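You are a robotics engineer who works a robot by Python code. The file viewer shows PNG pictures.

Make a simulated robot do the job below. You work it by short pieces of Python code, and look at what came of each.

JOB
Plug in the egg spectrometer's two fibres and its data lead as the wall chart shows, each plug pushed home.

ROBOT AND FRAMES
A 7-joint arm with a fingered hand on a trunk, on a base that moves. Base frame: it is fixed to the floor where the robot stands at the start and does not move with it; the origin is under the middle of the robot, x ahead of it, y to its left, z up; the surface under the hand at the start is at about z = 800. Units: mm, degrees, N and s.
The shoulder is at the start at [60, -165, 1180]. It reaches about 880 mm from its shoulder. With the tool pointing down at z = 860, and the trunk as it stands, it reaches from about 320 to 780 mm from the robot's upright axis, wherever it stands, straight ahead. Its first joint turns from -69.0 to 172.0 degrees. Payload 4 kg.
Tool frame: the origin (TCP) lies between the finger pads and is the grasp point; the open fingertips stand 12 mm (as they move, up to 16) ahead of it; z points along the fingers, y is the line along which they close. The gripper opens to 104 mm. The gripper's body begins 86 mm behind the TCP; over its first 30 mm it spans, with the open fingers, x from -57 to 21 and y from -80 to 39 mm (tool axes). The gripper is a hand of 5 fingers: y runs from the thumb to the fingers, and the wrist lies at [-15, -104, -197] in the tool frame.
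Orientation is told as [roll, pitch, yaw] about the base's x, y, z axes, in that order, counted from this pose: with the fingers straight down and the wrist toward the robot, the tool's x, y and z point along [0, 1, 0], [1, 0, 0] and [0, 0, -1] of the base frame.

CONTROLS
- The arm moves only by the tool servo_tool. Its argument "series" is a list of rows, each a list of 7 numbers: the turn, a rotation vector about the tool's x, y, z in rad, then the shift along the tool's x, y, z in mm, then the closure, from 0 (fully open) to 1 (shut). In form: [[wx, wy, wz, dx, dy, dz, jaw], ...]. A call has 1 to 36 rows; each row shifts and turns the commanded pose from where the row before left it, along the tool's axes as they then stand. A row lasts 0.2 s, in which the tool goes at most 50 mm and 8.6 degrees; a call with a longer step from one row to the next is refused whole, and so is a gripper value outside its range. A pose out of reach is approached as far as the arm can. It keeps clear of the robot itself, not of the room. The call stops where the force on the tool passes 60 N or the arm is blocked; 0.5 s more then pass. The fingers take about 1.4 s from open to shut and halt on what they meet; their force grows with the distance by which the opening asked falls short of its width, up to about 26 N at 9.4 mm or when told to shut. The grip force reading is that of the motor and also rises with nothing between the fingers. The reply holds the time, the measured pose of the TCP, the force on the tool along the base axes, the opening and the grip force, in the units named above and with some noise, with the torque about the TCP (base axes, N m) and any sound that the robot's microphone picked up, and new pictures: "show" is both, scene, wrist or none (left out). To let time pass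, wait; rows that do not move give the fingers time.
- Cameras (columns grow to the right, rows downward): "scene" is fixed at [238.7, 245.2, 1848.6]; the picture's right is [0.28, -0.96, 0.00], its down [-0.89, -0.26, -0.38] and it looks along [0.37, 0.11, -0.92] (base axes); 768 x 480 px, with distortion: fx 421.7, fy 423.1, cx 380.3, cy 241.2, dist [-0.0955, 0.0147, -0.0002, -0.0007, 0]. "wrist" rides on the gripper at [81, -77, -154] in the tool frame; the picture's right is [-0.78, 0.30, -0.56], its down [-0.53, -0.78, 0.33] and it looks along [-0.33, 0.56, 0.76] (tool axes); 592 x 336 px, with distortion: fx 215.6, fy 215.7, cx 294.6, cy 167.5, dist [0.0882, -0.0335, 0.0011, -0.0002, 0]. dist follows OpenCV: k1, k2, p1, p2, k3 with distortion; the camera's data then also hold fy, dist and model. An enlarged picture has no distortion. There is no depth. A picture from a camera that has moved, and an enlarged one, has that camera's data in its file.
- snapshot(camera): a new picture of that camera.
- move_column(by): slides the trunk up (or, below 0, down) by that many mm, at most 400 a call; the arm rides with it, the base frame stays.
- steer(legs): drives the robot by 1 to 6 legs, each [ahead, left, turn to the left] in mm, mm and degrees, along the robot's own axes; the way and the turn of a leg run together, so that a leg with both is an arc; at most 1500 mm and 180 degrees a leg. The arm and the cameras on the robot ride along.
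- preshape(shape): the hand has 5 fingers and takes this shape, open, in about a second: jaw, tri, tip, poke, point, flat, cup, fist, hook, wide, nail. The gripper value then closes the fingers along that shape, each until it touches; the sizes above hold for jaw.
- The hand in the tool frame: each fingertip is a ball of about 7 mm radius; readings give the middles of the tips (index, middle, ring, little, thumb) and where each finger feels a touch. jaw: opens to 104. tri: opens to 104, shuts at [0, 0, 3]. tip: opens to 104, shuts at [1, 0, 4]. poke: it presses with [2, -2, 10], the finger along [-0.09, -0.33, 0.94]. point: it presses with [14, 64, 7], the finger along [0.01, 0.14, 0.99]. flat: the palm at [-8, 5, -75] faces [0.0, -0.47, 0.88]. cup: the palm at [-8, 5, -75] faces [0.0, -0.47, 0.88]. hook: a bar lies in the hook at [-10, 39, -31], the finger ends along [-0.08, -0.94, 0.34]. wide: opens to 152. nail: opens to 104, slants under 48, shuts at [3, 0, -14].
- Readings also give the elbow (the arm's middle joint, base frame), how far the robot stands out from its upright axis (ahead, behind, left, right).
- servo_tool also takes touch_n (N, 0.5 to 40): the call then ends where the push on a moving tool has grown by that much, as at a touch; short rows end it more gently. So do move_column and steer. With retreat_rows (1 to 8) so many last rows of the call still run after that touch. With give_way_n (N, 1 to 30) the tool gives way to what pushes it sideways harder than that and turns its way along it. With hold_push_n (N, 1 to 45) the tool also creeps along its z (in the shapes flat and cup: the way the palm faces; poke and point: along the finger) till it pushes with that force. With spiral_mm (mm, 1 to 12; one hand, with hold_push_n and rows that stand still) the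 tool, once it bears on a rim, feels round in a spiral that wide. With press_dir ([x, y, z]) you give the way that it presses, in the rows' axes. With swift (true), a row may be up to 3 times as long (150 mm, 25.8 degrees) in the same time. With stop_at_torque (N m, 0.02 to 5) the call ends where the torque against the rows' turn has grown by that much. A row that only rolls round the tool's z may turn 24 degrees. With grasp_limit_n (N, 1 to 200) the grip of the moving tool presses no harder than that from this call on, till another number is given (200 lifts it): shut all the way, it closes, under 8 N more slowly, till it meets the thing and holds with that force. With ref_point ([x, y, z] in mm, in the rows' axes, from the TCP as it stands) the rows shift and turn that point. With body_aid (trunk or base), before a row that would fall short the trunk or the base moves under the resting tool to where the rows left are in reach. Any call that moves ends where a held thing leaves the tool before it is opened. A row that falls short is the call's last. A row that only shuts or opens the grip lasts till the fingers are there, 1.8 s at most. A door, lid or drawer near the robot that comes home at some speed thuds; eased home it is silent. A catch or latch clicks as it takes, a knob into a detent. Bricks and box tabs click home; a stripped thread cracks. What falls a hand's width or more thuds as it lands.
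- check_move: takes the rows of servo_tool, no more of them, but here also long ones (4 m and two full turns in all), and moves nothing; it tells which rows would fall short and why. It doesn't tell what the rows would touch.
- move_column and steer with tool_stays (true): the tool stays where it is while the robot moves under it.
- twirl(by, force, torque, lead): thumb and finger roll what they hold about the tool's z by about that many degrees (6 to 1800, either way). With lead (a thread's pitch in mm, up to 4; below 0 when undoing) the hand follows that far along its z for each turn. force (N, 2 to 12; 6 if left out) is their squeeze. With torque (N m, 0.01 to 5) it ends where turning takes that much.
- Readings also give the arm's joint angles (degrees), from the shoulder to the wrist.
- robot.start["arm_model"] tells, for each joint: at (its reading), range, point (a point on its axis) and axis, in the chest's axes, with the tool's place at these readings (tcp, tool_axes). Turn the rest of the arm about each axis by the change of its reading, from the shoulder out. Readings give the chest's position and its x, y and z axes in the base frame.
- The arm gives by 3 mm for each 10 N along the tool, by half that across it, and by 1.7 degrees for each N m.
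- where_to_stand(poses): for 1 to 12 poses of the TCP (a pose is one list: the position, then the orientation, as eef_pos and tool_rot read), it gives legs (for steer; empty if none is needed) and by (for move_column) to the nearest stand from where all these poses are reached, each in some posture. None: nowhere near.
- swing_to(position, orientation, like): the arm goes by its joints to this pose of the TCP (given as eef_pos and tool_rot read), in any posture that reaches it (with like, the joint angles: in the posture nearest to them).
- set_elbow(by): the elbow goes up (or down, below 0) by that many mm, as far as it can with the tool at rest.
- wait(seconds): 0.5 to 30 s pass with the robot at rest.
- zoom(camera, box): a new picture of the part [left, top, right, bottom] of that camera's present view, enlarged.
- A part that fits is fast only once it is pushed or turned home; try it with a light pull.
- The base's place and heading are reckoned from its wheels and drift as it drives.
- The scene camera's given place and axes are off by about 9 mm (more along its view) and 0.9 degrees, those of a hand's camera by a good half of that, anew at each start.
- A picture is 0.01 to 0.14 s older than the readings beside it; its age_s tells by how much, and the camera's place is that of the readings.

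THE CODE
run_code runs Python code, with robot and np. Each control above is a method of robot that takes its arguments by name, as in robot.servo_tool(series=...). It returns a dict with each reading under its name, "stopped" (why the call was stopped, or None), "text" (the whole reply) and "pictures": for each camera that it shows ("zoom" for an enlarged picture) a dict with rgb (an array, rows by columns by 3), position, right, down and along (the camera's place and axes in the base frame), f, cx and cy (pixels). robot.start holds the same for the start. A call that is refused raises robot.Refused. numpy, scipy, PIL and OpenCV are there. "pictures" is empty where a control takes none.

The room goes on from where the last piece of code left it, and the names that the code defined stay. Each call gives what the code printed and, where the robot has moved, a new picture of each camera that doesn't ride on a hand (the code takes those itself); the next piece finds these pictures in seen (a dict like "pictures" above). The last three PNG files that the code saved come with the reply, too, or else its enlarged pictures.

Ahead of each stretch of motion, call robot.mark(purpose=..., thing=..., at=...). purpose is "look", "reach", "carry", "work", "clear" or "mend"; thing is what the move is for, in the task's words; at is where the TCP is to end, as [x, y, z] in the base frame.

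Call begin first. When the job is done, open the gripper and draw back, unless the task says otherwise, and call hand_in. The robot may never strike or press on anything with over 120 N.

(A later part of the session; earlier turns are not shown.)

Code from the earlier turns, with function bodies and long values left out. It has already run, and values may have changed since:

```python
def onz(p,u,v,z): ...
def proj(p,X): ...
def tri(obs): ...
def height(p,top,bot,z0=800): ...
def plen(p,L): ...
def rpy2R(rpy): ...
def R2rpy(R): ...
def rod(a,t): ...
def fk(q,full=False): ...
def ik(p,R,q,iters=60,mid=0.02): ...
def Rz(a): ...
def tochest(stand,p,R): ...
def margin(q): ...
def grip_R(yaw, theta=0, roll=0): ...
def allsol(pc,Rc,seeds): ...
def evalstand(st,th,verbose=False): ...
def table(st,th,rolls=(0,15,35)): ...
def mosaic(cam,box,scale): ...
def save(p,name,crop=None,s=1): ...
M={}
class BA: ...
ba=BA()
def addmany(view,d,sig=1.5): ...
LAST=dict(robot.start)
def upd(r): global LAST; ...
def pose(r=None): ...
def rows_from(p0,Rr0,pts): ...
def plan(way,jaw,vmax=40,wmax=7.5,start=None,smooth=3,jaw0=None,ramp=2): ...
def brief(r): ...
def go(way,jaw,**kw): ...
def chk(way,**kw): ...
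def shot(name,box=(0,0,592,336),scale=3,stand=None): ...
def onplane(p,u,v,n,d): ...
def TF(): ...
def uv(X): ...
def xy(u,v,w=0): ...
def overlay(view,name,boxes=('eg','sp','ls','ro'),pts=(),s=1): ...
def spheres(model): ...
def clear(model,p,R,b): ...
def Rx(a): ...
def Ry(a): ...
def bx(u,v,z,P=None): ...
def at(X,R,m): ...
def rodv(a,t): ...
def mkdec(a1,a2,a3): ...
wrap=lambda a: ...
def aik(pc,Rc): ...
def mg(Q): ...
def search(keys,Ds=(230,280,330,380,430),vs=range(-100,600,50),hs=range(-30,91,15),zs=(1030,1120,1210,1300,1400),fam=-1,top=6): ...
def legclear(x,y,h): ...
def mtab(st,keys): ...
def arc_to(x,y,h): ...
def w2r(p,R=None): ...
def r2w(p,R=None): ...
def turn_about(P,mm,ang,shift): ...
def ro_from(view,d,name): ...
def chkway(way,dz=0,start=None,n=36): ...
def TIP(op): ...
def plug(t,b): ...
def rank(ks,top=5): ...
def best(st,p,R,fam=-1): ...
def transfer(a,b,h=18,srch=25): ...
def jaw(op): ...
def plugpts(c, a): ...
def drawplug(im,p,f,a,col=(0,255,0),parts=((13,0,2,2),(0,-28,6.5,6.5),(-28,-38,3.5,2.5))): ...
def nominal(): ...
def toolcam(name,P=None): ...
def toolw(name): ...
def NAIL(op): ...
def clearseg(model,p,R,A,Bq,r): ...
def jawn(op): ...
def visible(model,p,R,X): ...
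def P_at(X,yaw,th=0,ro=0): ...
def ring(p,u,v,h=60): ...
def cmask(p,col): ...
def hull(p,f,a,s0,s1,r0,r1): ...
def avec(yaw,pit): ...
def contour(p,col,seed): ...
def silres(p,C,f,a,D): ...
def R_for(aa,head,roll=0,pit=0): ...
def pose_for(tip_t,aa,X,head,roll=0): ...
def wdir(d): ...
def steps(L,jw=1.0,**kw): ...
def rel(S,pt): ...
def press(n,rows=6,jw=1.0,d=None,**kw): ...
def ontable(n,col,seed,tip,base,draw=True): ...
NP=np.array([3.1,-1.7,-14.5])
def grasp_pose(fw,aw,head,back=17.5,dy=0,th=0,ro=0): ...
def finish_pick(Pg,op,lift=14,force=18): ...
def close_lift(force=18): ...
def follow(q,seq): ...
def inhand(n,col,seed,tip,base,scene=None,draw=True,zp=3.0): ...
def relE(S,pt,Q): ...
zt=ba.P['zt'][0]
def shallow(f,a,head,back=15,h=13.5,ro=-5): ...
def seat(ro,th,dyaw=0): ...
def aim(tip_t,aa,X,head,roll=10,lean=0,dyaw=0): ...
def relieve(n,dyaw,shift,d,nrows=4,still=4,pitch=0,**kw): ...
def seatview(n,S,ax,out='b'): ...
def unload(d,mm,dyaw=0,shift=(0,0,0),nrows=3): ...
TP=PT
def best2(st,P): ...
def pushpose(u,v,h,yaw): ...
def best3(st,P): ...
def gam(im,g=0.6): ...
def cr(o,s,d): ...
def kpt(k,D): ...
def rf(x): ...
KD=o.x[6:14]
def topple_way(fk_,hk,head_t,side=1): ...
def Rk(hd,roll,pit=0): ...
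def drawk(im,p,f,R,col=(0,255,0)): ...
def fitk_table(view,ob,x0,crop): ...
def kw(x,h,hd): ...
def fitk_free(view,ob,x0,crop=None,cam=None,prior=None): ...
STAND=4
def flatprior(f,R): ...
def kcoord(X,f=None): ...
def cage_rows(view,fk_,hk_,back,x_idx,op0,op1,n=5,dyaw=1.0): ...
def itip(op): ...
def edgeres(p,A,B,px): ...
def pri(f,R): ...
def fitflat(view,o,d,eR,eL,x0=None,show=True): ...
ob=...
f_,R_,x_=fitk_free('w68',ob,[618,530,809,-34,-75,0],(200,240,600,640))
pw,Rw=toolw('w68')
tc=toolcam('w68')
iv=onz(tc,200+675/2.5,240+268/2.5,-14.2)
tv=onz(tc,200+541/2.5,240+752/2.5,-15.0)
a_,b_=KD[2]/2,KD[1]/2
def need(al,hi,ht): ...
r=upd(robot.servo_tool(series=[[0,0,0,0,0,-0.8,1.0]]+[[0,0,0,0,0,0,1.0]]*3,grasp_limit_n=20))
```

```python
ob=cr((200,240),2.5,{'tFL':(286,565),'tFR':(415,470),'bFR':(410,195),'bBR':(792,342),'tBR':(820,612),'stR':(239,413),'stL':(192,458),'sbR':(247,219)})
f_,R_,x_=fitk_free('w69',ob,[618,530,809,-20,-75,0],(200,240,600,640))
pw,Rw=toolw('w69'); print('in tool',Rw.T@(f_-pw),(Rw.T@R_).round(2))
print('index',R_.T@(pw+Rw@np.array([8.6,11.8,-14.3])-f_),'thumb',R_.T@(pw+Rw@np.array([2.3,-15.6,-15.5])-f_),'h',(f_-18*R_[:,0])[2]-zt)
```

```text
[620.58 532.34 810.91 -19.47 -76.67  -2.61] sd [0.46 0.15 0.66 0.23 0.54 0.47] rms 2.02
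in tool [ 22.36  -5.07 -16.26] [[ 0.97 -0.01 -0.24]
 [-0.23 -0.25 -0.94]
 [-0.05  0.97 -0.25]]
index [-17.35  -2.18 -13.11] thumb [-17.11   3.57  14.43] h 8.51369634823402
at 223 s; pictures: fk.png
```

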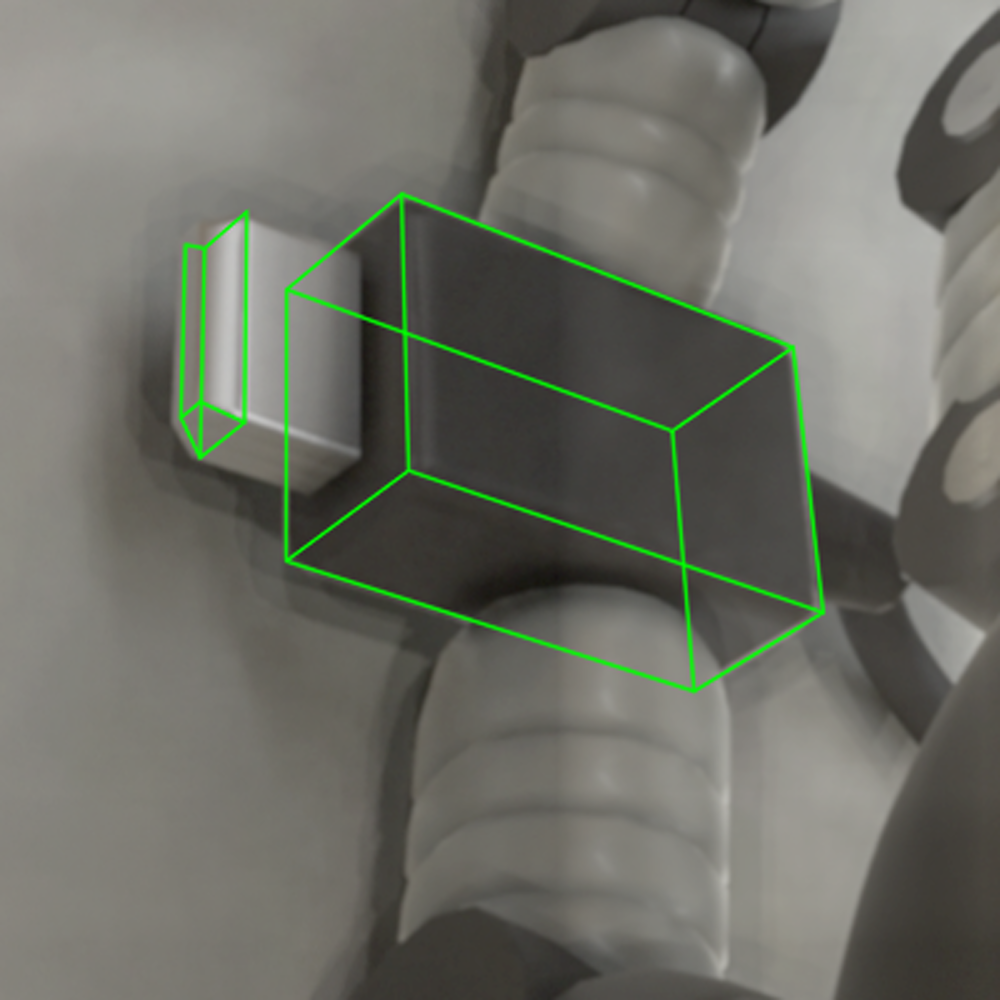

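```python
def ratchet(op=15.9,up=3.0,ro=0.0):
    j=jawn(op); w=float(np.radians(ro))
    r=upd(robot.servo_tool(series=[[0,0,0,0,0,0,j],[w,0,0,0,0,-up,j]],ref_point=[3.5,13,-14.2])); brief(r); print(r['fingertips'])
    return r
r=ratchet(15.9,2.8,1.5)
shot('w70',(230,130,400,280),6); ba.view('w70',M['w70'],stand=STAND)
save(gam(M['w70']['rgb']),'a',crop=(200,240,600,640),s=2.5)
```

```text
stop: None | pos [602.6, 547.5, 796.9] rot [0.0, 0.7, -122.7] F [0.0, -0.6, 0.0] T [-0.03, -0.02, -0.03] open 15.0 grip 0.1 q [67.9, 55.1, -69.7, 45.5, 55.0, -109.5, 135.6] chest [-91.3, 843.9, 1116.3]
   > touch: [[8.1, 9.8, -14.1], -, -, -, [3.3, -9.2, -13.1]]
   > joints allow a turn about the tool's z of: [20.0, -130.0]
[[8.2, 14.8, -13.5], [-8.1, -3.2, -56.8], [-25.5, -4.8, -63.6], [-37.1, -6.0, -69.4], [1.7, -16.2, -14.9]]
at 224 s; pictures: scene, w70.png, a.png
```

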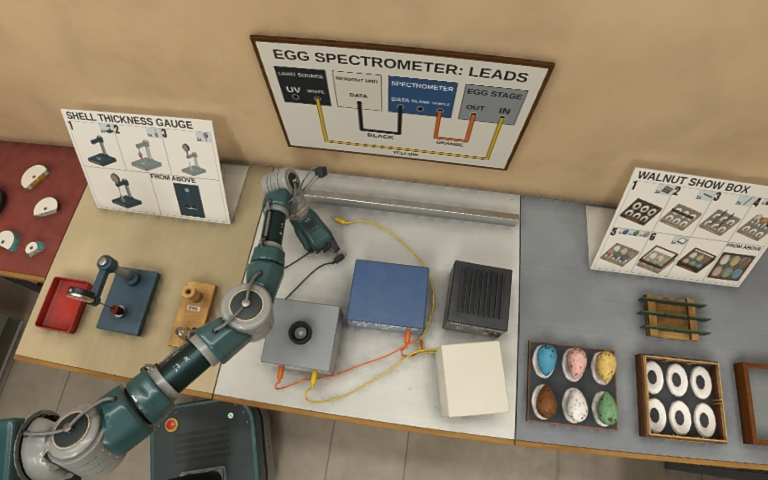

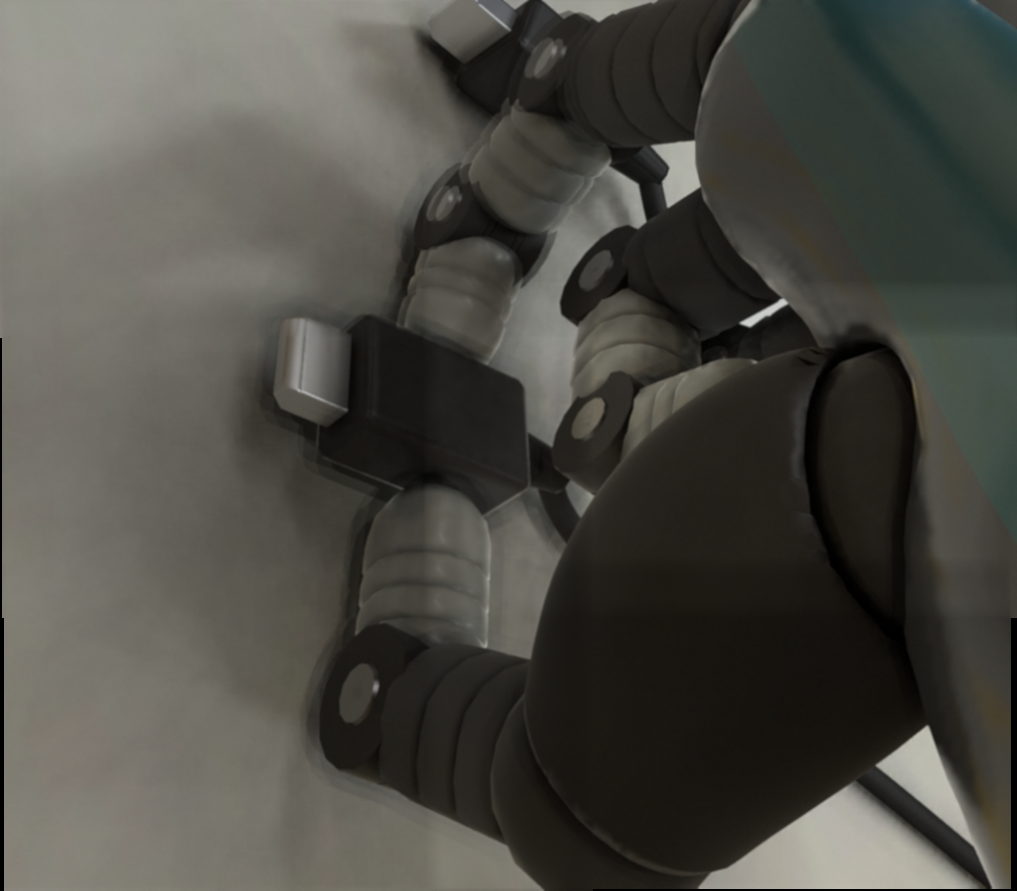

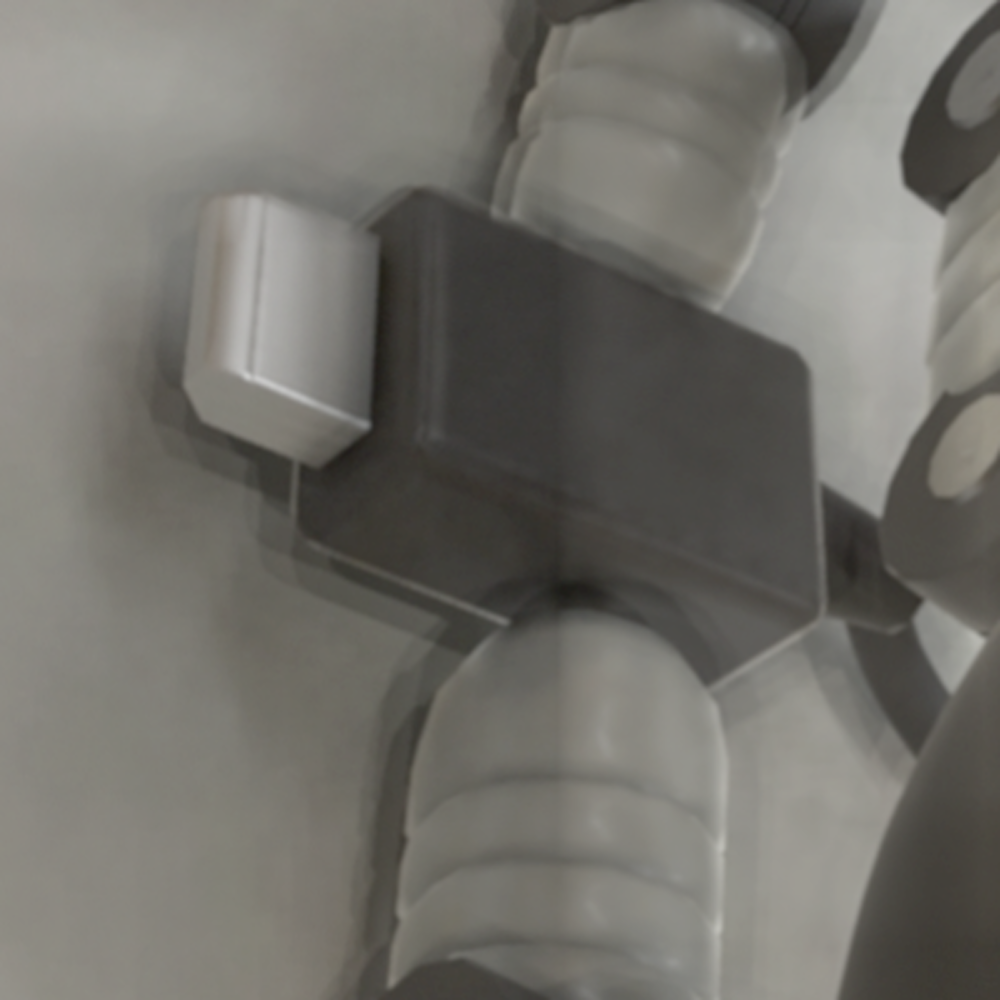

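```python
shot('w71',(230,130,400,280),6); ba.view('w71',M['w71'],stand=STAND)
save(gam(M['w71']['rgb']),'a',crop=(200,240,600,640),s=2.5)
```

```text
at 224 s; pictures: w71.png, a.png
```

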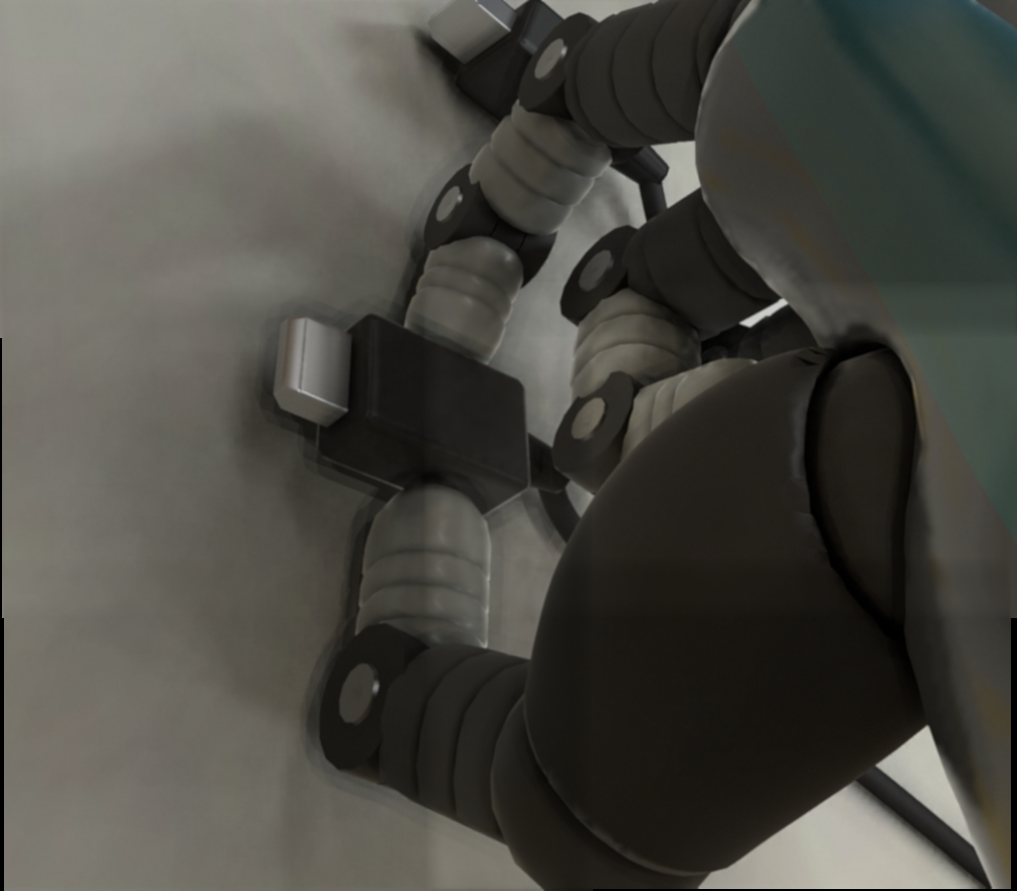

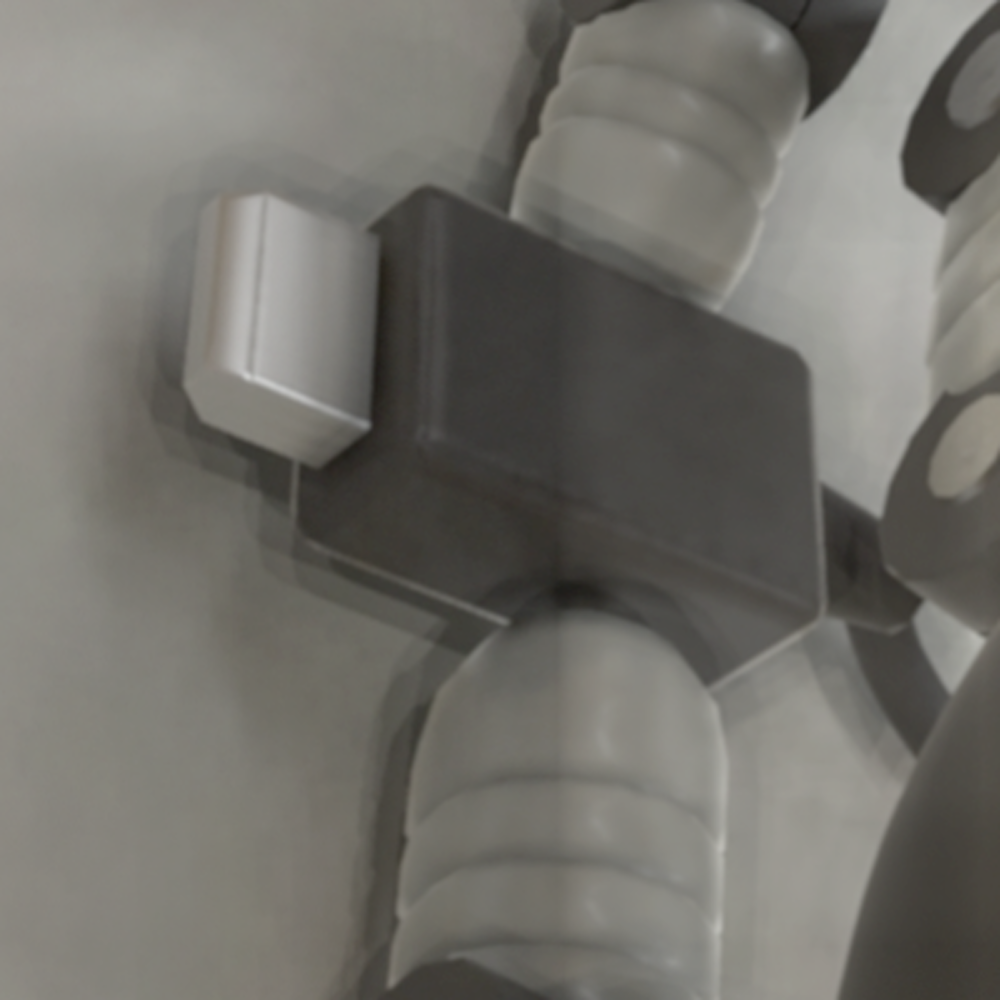

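```python
r=upd(robot.servo_tool(series=[[0,0,0,0,0,1.0,1.0],[0,0,0,0,0,0,jawn(17.2)],[0,0,0,0,0,0,jawn(17.2)],[0,0,0,0,0,0,jawn(17.2)]],grasp_limit_n=10)); brief(r); print(r['fingertips'])
shot('w72',(230,130,400,280),6); ba.view('w72',M['w72'],stand=STAND)
save(gam(M['w72']['rgb']),'a',crop=(200,240,600,640),s=2.5)
```

```text
stop: None | pos [601.5, 547.0, 794.5] rot [-0.1, 0.7, -122.7] F [0.2, 0.7, 0.1] T [-0.02, -0.04, 0.0] open 17.4 grip 0.1 q [67.7, 55.2, -69.6, 45.6, 55.0, -109.4, 135.7] chest [-91.3, 843.9, 1116.3]
   > mean force: [0.25, 0.12, -0.08]
   > joints allow a turn about the tool's z of: [20.0, -130.0]
[[7.4, 14.8, -13.5], [-7.9, -2.8, -56.2], [-25.3, -5.5, -62.1], [-36.5, -8.1, -66.7], [1.6, -16.3, -15.1]]
at 226 s; pictures: scene, w72.png, a.png
```

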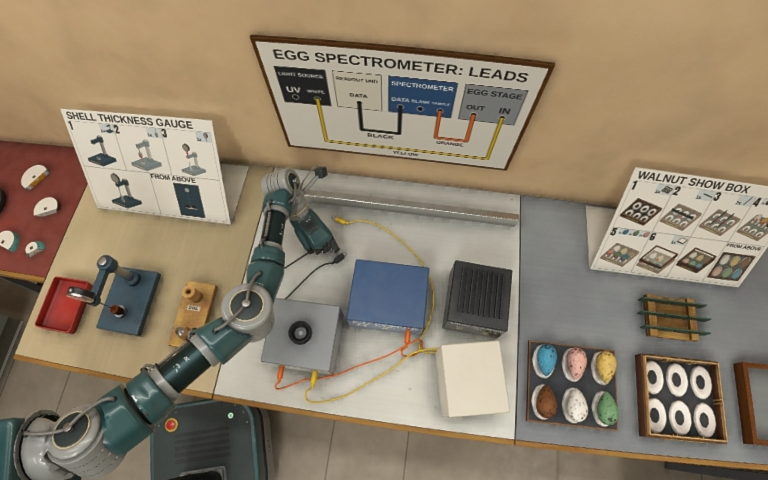

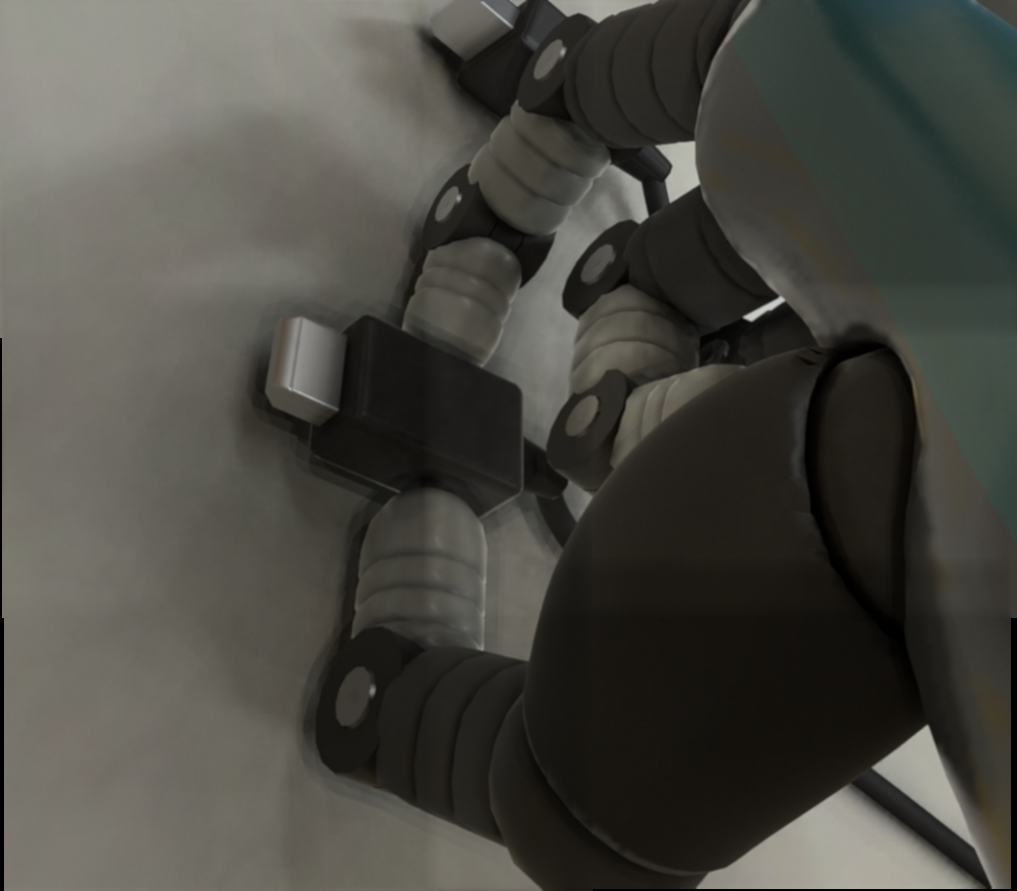

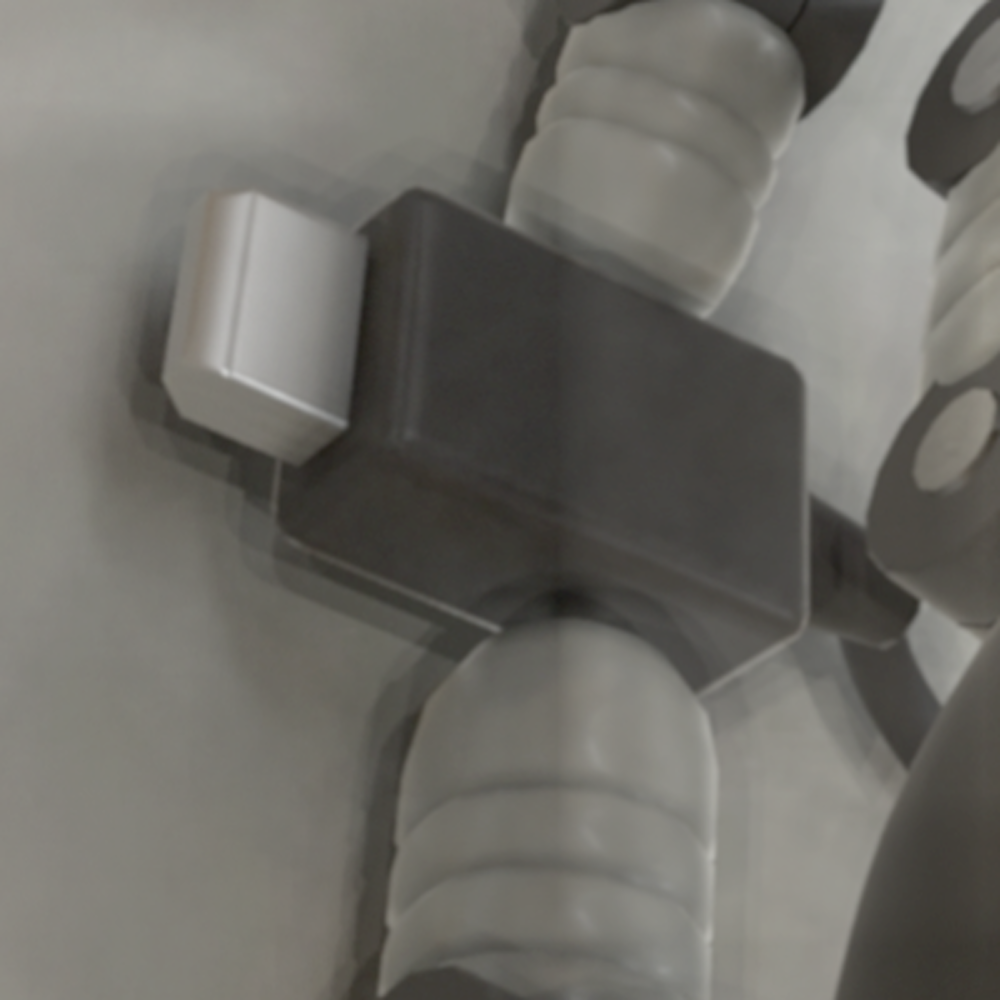

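```python
ob=cr((200,240),2.5,{'tFL':(274,533),'tFR':(400,442),'bFR':(415,182),'bBR':(806,368),'tBR':(806,628),'stR':(226,372),'stL':(180,416),'sbR':(254,191)})
f_,R_,x_=fitk_free('w72',ob,[618,530,809,-20,-75,0],(200,240,600,640))
pw,Rw=toolw('w72'); tc=toolcam('w72'); iv=onz(tc,200+630/2.5,240+225/2.5,-14.0); tv=onz(tc,200+555/2.5,240+783/2.5,-15.0)
print(iv,tv,'index',R_.T@(pw+Rw@iv-f_),'thumb',R_.T@(pw+Rw@tv-f_),'h',(f_-18*R_[:,0])[2]-zt,(pw+Rw@iv)[2]-zt,(pw+Rw@tv)[2]-zt)
print([ (k,round((f_+R_@kpt(k,KD))[2]-zt,1)) for k in('bFL','bBL','tFL','tBL','bFR','bBR')])
```

```text
[620.65 533.03 808.83 -25.26 -74.76  -0.43] sd [0.44 0.13 0.64 0.24 0.55 0.49] rms 2.02
[  8.26  13.58 -14.  ] [  2.73 -18.01 -15.  ] index [-16.31  -2.84 -14.83] thumb [-17.65   4.32  16.42] h 7.122669501053906 5.981447761468189 7.270962403981002
[('bFL', np.float64(-0.0)), ('bBL', np.float64(-0.2)), ('tFL', np.float64(4.3)), ('tBL', np.float64(4.1)), ('bFR', np.float64(10.2)), ('bBR', np.float64(10.0))]
at 226 s; pictures: fk.png
```

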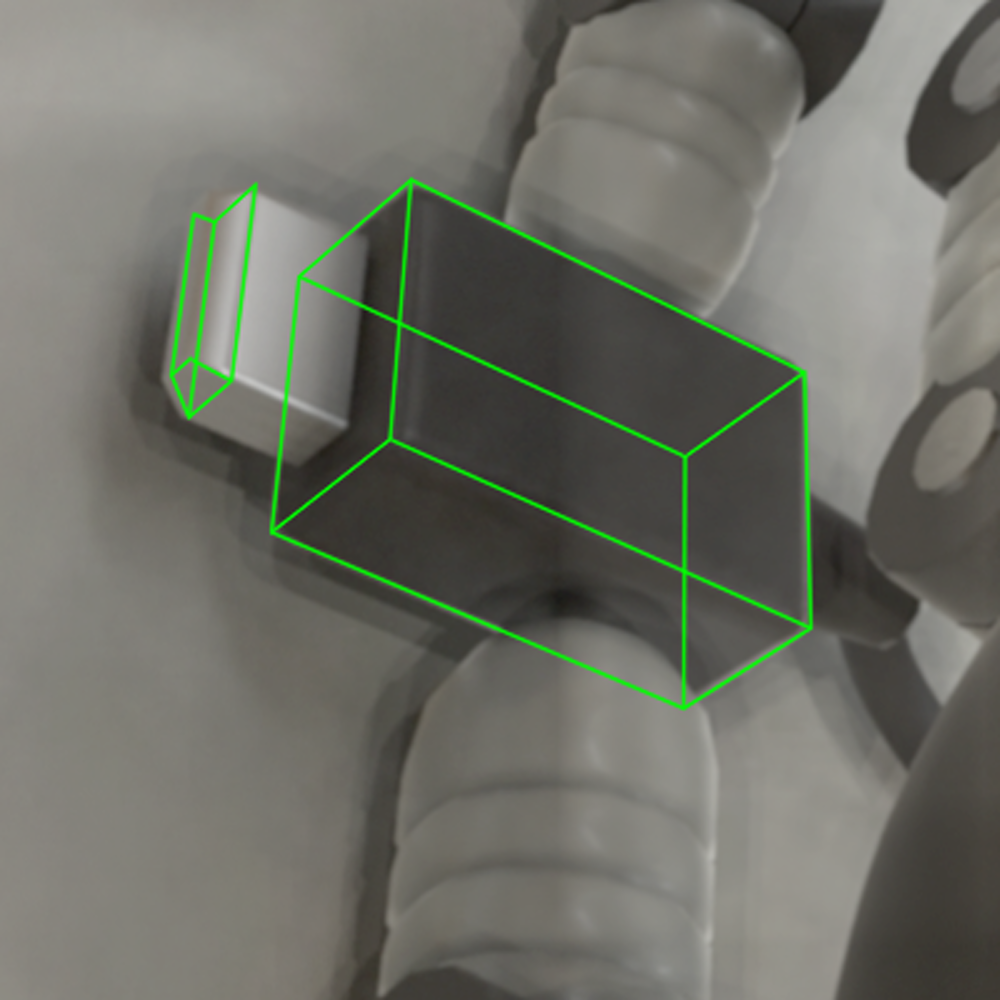

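```python
pw,Rw=r2w(*pose()); print(uv(pw+Rw@NP))
Pn=TP(214,142,7.0,-27)
robot.mark(purpose='mend',thing='black data lead',at=[float(v) for v in w2r(*Pn)[0]])
r=upd(robot.servo_tool(series=[[0,0,0,0,0,0,1.0]],grasp_limit_n=6)); brief(r)
p,R=pose(); tg,Rt=w2r(*Pn); tg[2]=794.3
way=[(p+[0,0,7],R),(tg+[0,0,7],Rt),(tg,Rt)]
r=go(way,1.0,vmax=12,wmax=5,ramp=1)
r=upd(robot.servo_tool(series=[[0,0,0,0,0,0,jawn(30)],[0,0,0,0,0,-8,jawn(30)],[0,0,0,0,0,-8,jawn(30)]])); brief(r); print(r['fingertips'])
shot('w73',(230,130,400,280),6); ba.view('w73',M['w73'],stand=STAND)
save(gam(M['w73']['rgb']),'a',crop=(200,240,600,640),s=2.5)
```

```text
[218.   103.71   7.54]
stop: None | pos [601.5, 546.9, 794.5] rot [0.0, 0.7, -122.6] F [-0.8, -0.2, 0.6] T [-0.03, 0.02, 0.01] open 14.8 grip 6.2 q [67.7, 55.2, -69.6, 45.6, 55.0, -109.4, 135.7] chest [-91.3, 843.9, 1116.3]
   > mean force: [-0.21, -0.09, 0.24]
   > touch: [[2.3, 9.7, -15.3], -, -, -, [2.2, -8.1, -13.3]]
   > joints allow a turn about the tool's z of: [20.0, -130.0]
stop: None | pos [591.1, 583.0, 794.4] rot [0.1, 0.3, -107.4] F [0.3, 0.0, -0.4] T [-0.05, 0.01, 0.0] open 13.7 grip 6.2 q [65.0, 59.4, -70.1, 62.9, 53.6, -108.8, 133.7] chest [-91.4, 844.0, 1116.3]
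   > touch: [[1.8, 8.6, -14.7], -, -, -, [1.6, -9.5, -15.0]]
   > joints allow a turn about the tool's z of: [40.0, -120.0]
   rows 5 err [-0.16 -0.03  0.1 ] [ 0.26 -0.19  0.16]
stop: None | pos [590.8, 583.7, 810.3] rot [0.1, 0.4, -107.4] F [0.5, 0.1, -1.1] T [-0.01, 0.03, 0.01] open 29.5 grip 0.1 q [66.1, 59.9, -69.6, 63.9, 53.4, -110.6, 133.1] chest [-91.5, 844.0, 1116.3]
   > joints allow a turn about the tool's z of: [50.0, -220.0]
[[2.3, 21.3, -13.4], [-9.3, -4.6, -47.7], [-24.6, -7.6, -54.8], [-35.7, -7.7, -61.6], [0.9, -22.7, -15.0]]
at 230 s; pictures: scene, w73.png, a.png
```

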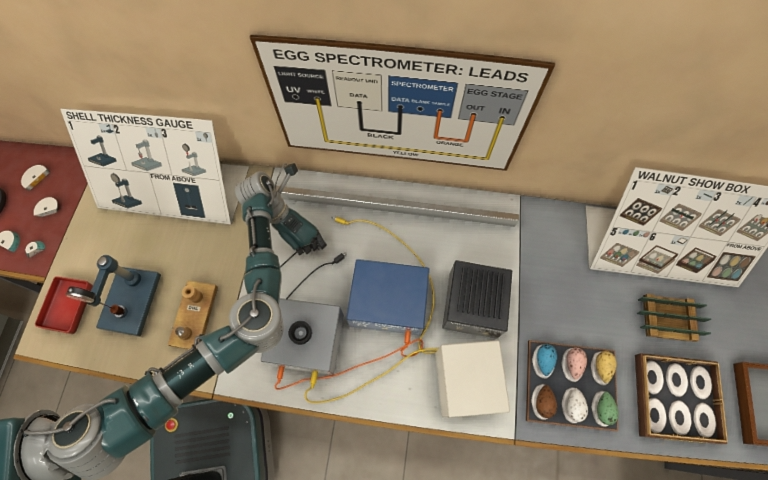

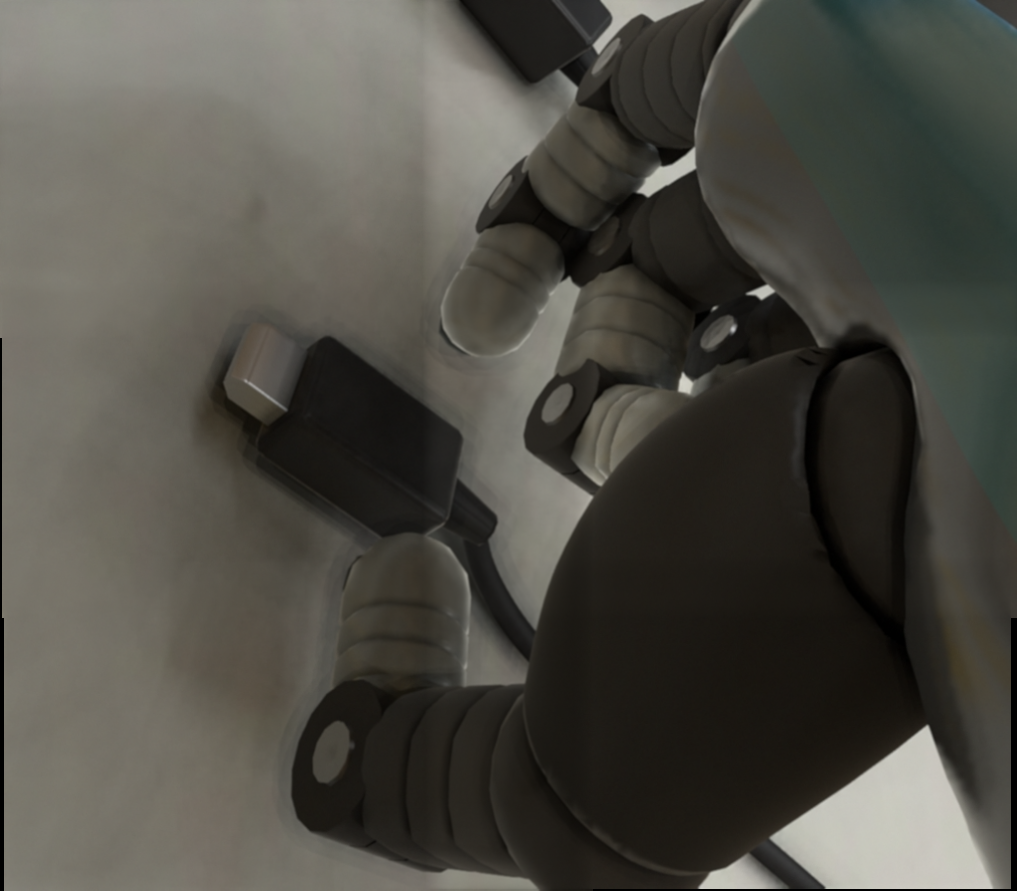

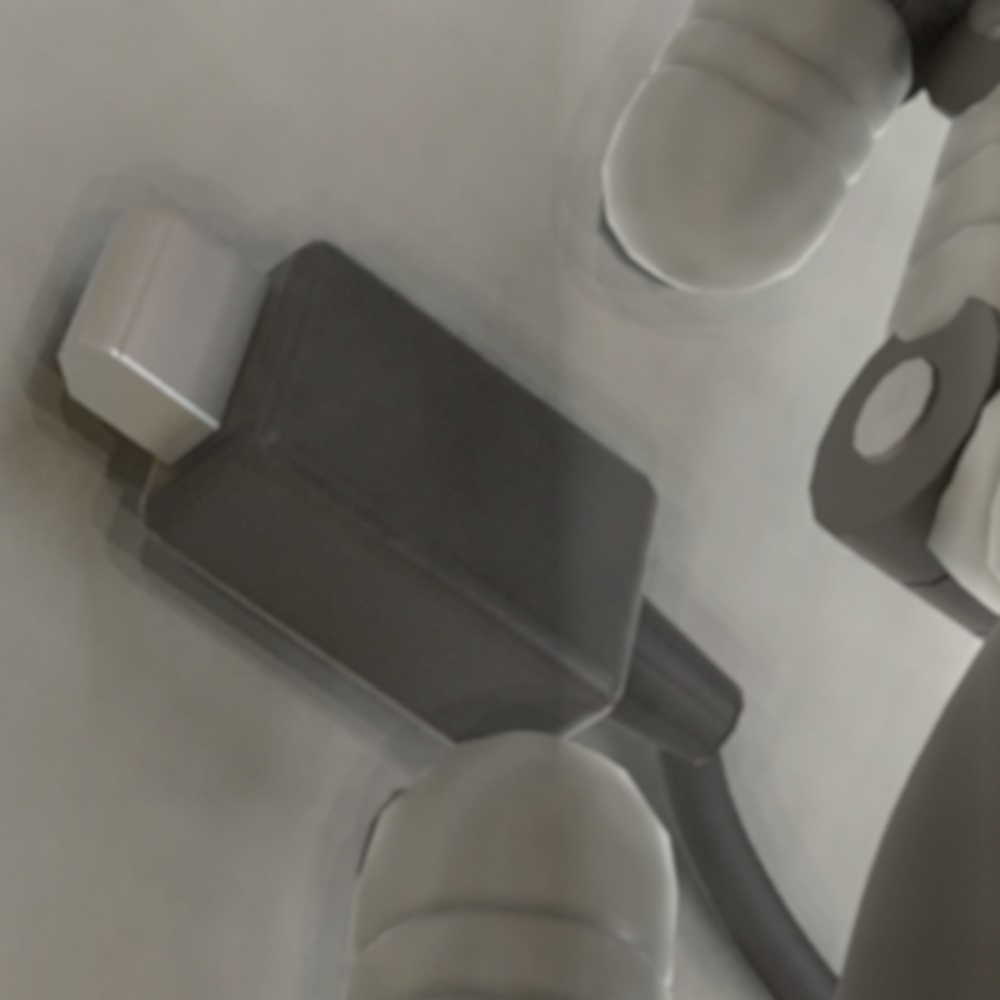

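```python
ob=cr((200,240),2.5,{'tFL':(138,520),'tFR':(258,440),'bFR':(320,232),'bBR':(660,485),'tBR':(618,705),'stR':(115,352),'stL':(70,395),'sbR':(170,210)})
p73=ba.camd('w73')
def pri(f,R):
    e2=edgeres(p73,f+R@kpt('tFL',KD),f+R@kpt('tBL',KD),(200+452/2.5,240+742/2.5))
    return np.array([e2,(min((f+R@kpt(k,KD))[2] for k in('bFL','bBL'))-zt)/0.7])
f_,R_,x_=fitk_free('w73',ob,[606,570,809,-20,-72,0],(200,240,600,640),prior=pri)
pw,Rw=toolw('w73'); print('tool h by picture',pw[2],'reading',LAST['eef_pos'][2],'heading',np.degrees(np.arctan2(Rw[1,0],Rw[0,0])))
print([ (k,round((f_+R_@kpt(k,KD))[2]-zt,1)) for k in('bFL','bBL','tFL','tBL','bFR','bBR')])
print('pinch point in tool',Rw.T@(f_-18*R_[:,0]-pw))
```

```text
[610.57 571.48 809.92 -22.06 -72.34  -1.48] sd [0.3  0.19 0.54 0.26 0.56 0.5 ] rms 1.51
tool h by picture 810.0826845080549 reading 810.3 heading -17.62038174490277
[('bFL', np.float64(0.8)), ('bBL', np.float64(0.1)), ('tFL', np.float64(5.8)), ('tBL', np.float64(5.1)), ('bFR', np.float64(10.9)), ('bBR', np.float64(10.3))]
pinch point in tool [ 4.02 -1.49  0.63]
at 230 s; pictures: fk.png
```

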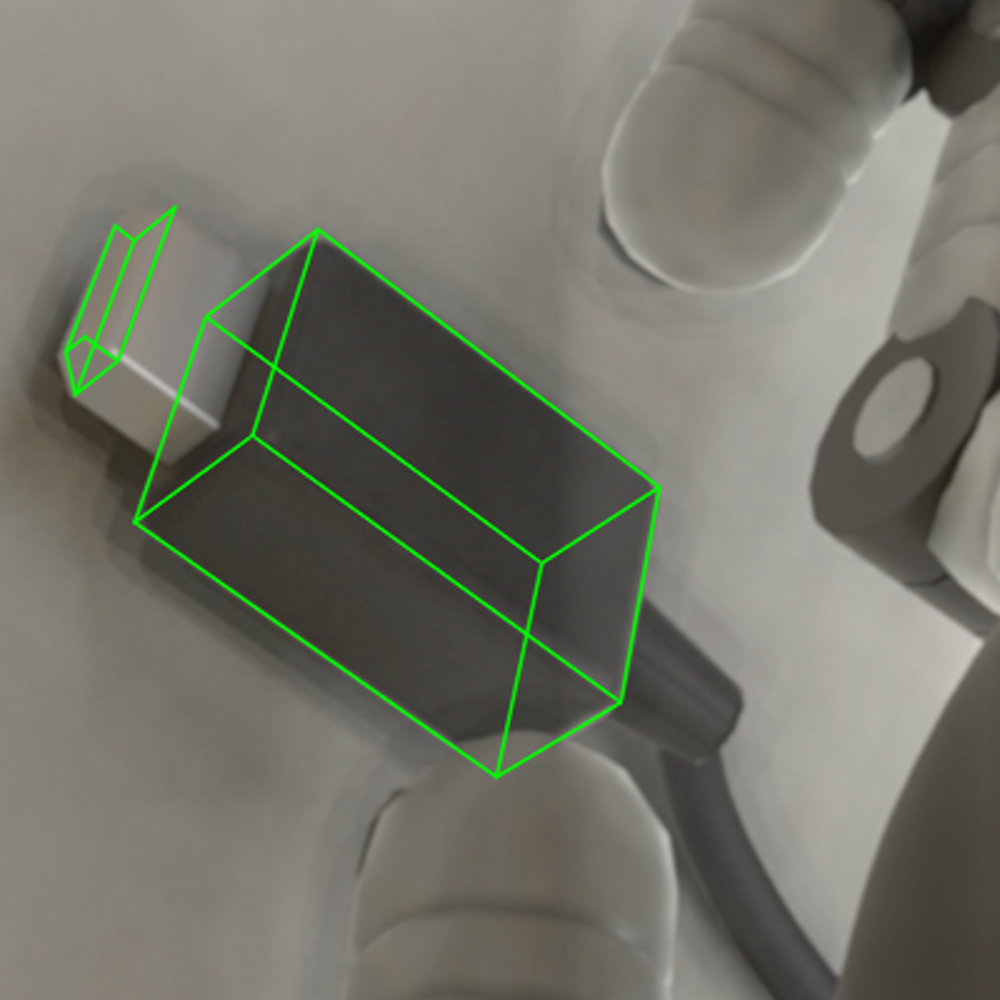

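```python
hk=x_[3]; a=avec(hk,0); l=np.cross([0,0,1.],a)
Xc=f_-18.5*R_[:,0]+l*0.8; Xc[2]=zt+14.0
Rg=grip_R(hk,0,3.0); mid=np.array([3.8,-2.0,-14.6])
robot.mark(purpose='reach',thing='black data lead',at=[float(v) for v in w2r(Xc-Rg@mid-[0,0,6])])
Ptgt=(Xc-Rg@mid,Rg); print(Ptgt[0]-pw, Ptgt[0][2])
rows=rows_from(pw,Rw,[((pw+Ptgt[0])/2,Rg,jawn(26)),(Ptgt[0],Rg,jawn(22))])
r=upd(robot.servo_tool(series=rows)); brief(r)
r=upd(robot.servo_tool(series=[[0,0,0,0,0,0,1.0]],grasp_limit_n=3)); brief(r); print(r['fingertips'])
shot('w74',(230,130,400,280),6); ba.view('w74',M['w74'],stand=STAND)
save(gam(M['w74']['rgb']),'a',crop=(200,240,600,640),s=2.5)
```

```text
[ 0.13  1.41 -9.19] 800.8914374435415
stop: None | pos [591.6, 582.9, 802.0] rot [-0.3, 3.1, -112.1] F [0.3, -0.2, 1.0] T [0.01, -0.02, -0.03] open 24.4 grip 2.3 q [65.0, 59.4, -67.6, 61.2, 55.9, -109.8, 135.9] chest [-91.5, 844.0, 1116.3]
   > joints allow a turn about the tool's z of: [40.0, -120.0]
stop: None | pos [591.7, 583.2, 802.3] rot [-0.3, 3.1, -112.1] F [0.2, 0.1, 1.7] T [0.02, -0.01, -0.01] open 12.9 grip 3.0 q [65.0, 59.4, -67.6, 61.1, 55.8, -109.8, 135.8] chest [-91.7, 844.1, 1116.3]
   > mean force: [0.15, 0.18, 0.51]
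   > touch: [[1.9, 8.5, -10.0], -, -, -, [-0.1, -9.7, -8.7]]
   > joints allow a turn about the tool's z of: [40.0, -120.0]
[[3.5, 12.4, -13.1], [-9.3, -4.0, -52.8], [-24.7, -6.4, -60.7], [-36.0, -7.6, -66.0], [3.7, -16.7, -14.9]]
at 233 s; pictures: scene, w74.png, a.png
```

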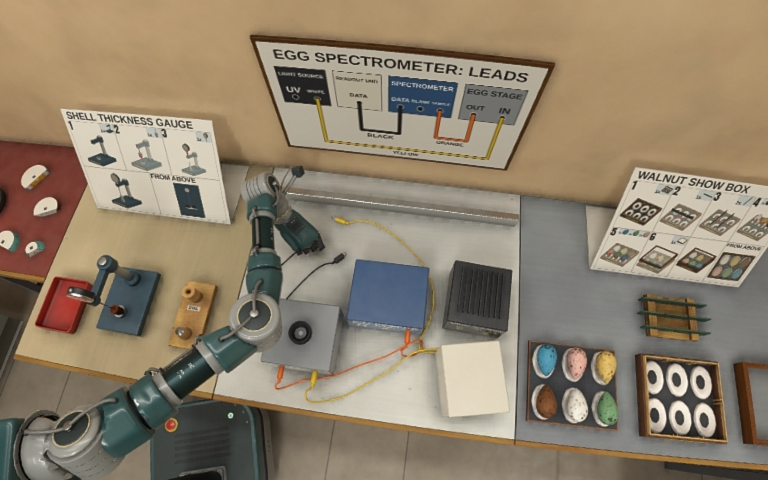

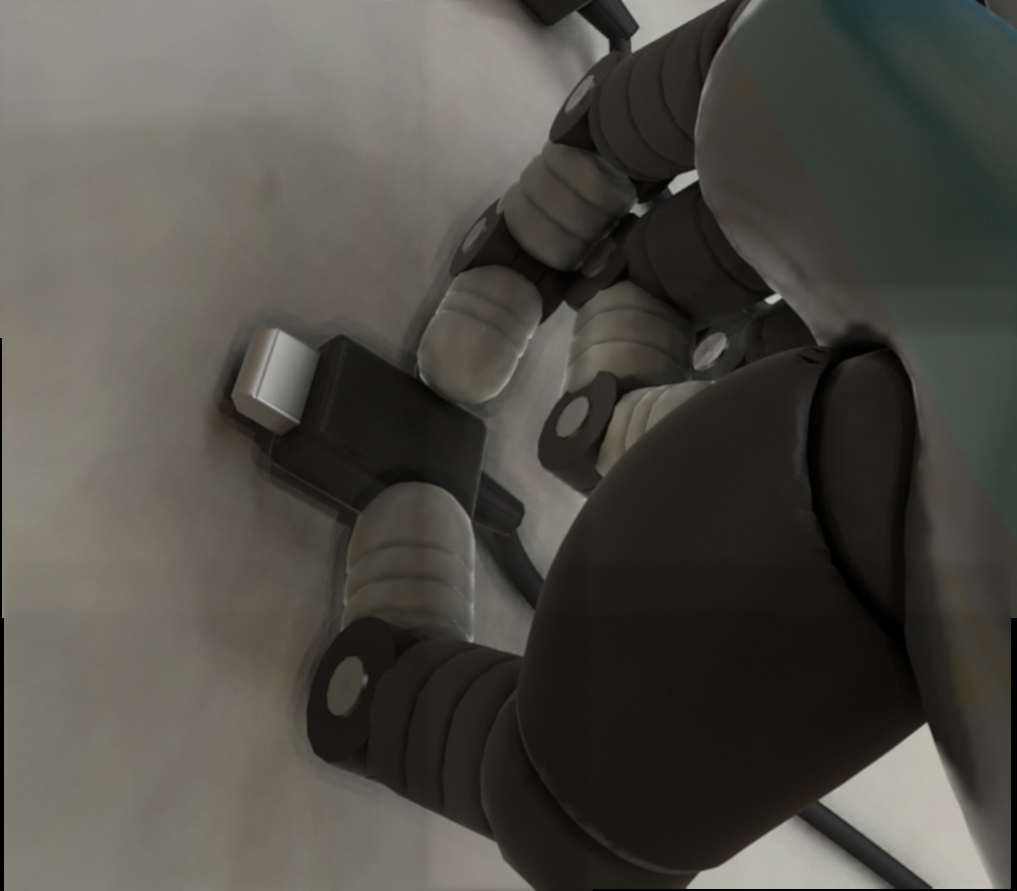

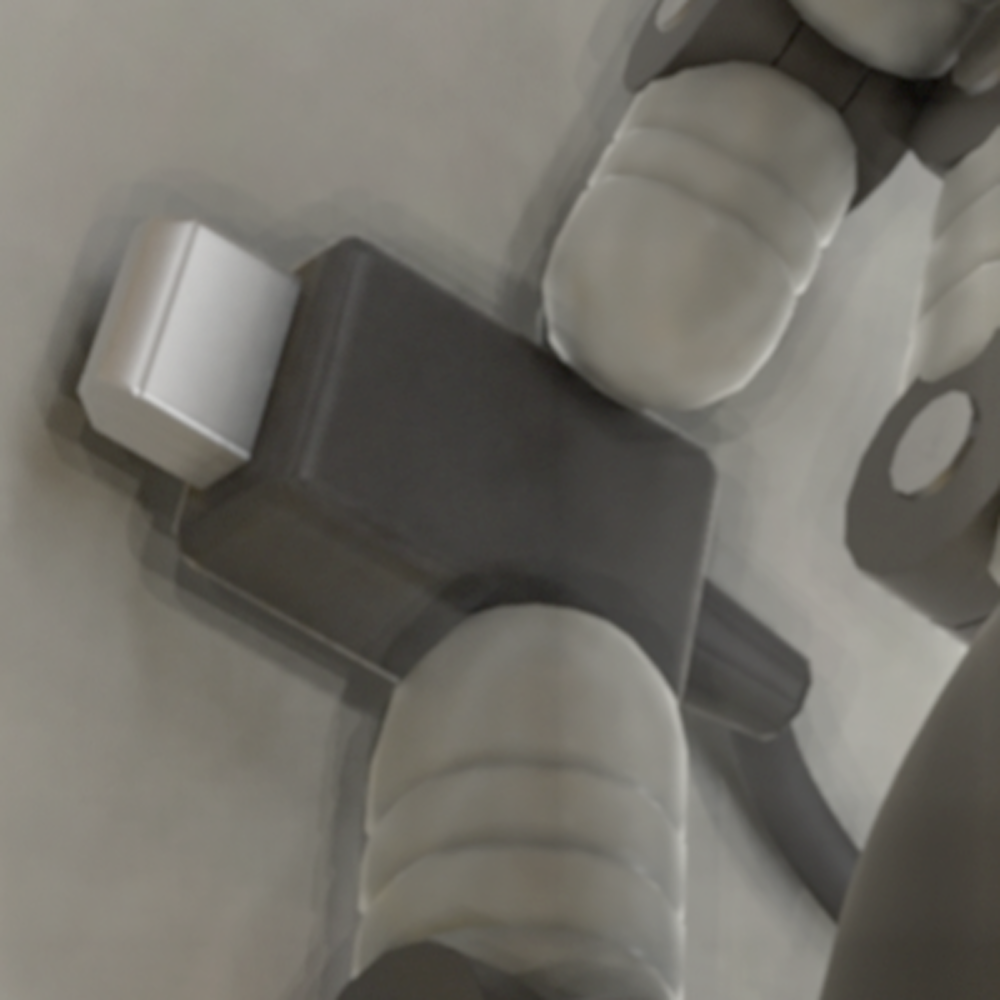

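```python
r=steps([np.array([0,0,-2.0])]*5,touch_n=9,grasp_limit_n=2); print(r['fingertips'])
shot('w75',(230,130,400,280),6); ba.view('w75',M['w75'],stand=STAND)
save(gam(M['w75']['rgb']),'a',crop=(200,240,600,640),s=2.5)
```

```text
stop: None | pos [592.3, 584.1, 794.0] rot [-0.2, 3.0, -112.1] F [-1.8, 2.7, 8.6] T [-0.1, -0.03, -0.03] open 13.6 grip 2.0 q [64.4, 58.7, -67.7, 59.8, 55.5, -108.8, 135.6] chest [-91.3, 844.7, 1114.2]
   > touch: [[3.5, 13.3, -9.6], -, -, -, [2.1, -9.6, -14.5]]
   > joints allow a turn about the tool's z of: [40.0, -120.0]
[[3.5, 12.4, -13.1], [-9.0, -3.6, -51.5], [-24.6, -6.4, -60.4], [-37.4, -6.8, -65.2], [3.7, -16.7, -14.9]]
at 234 s; pictures: scene, w75.png, a.png
```

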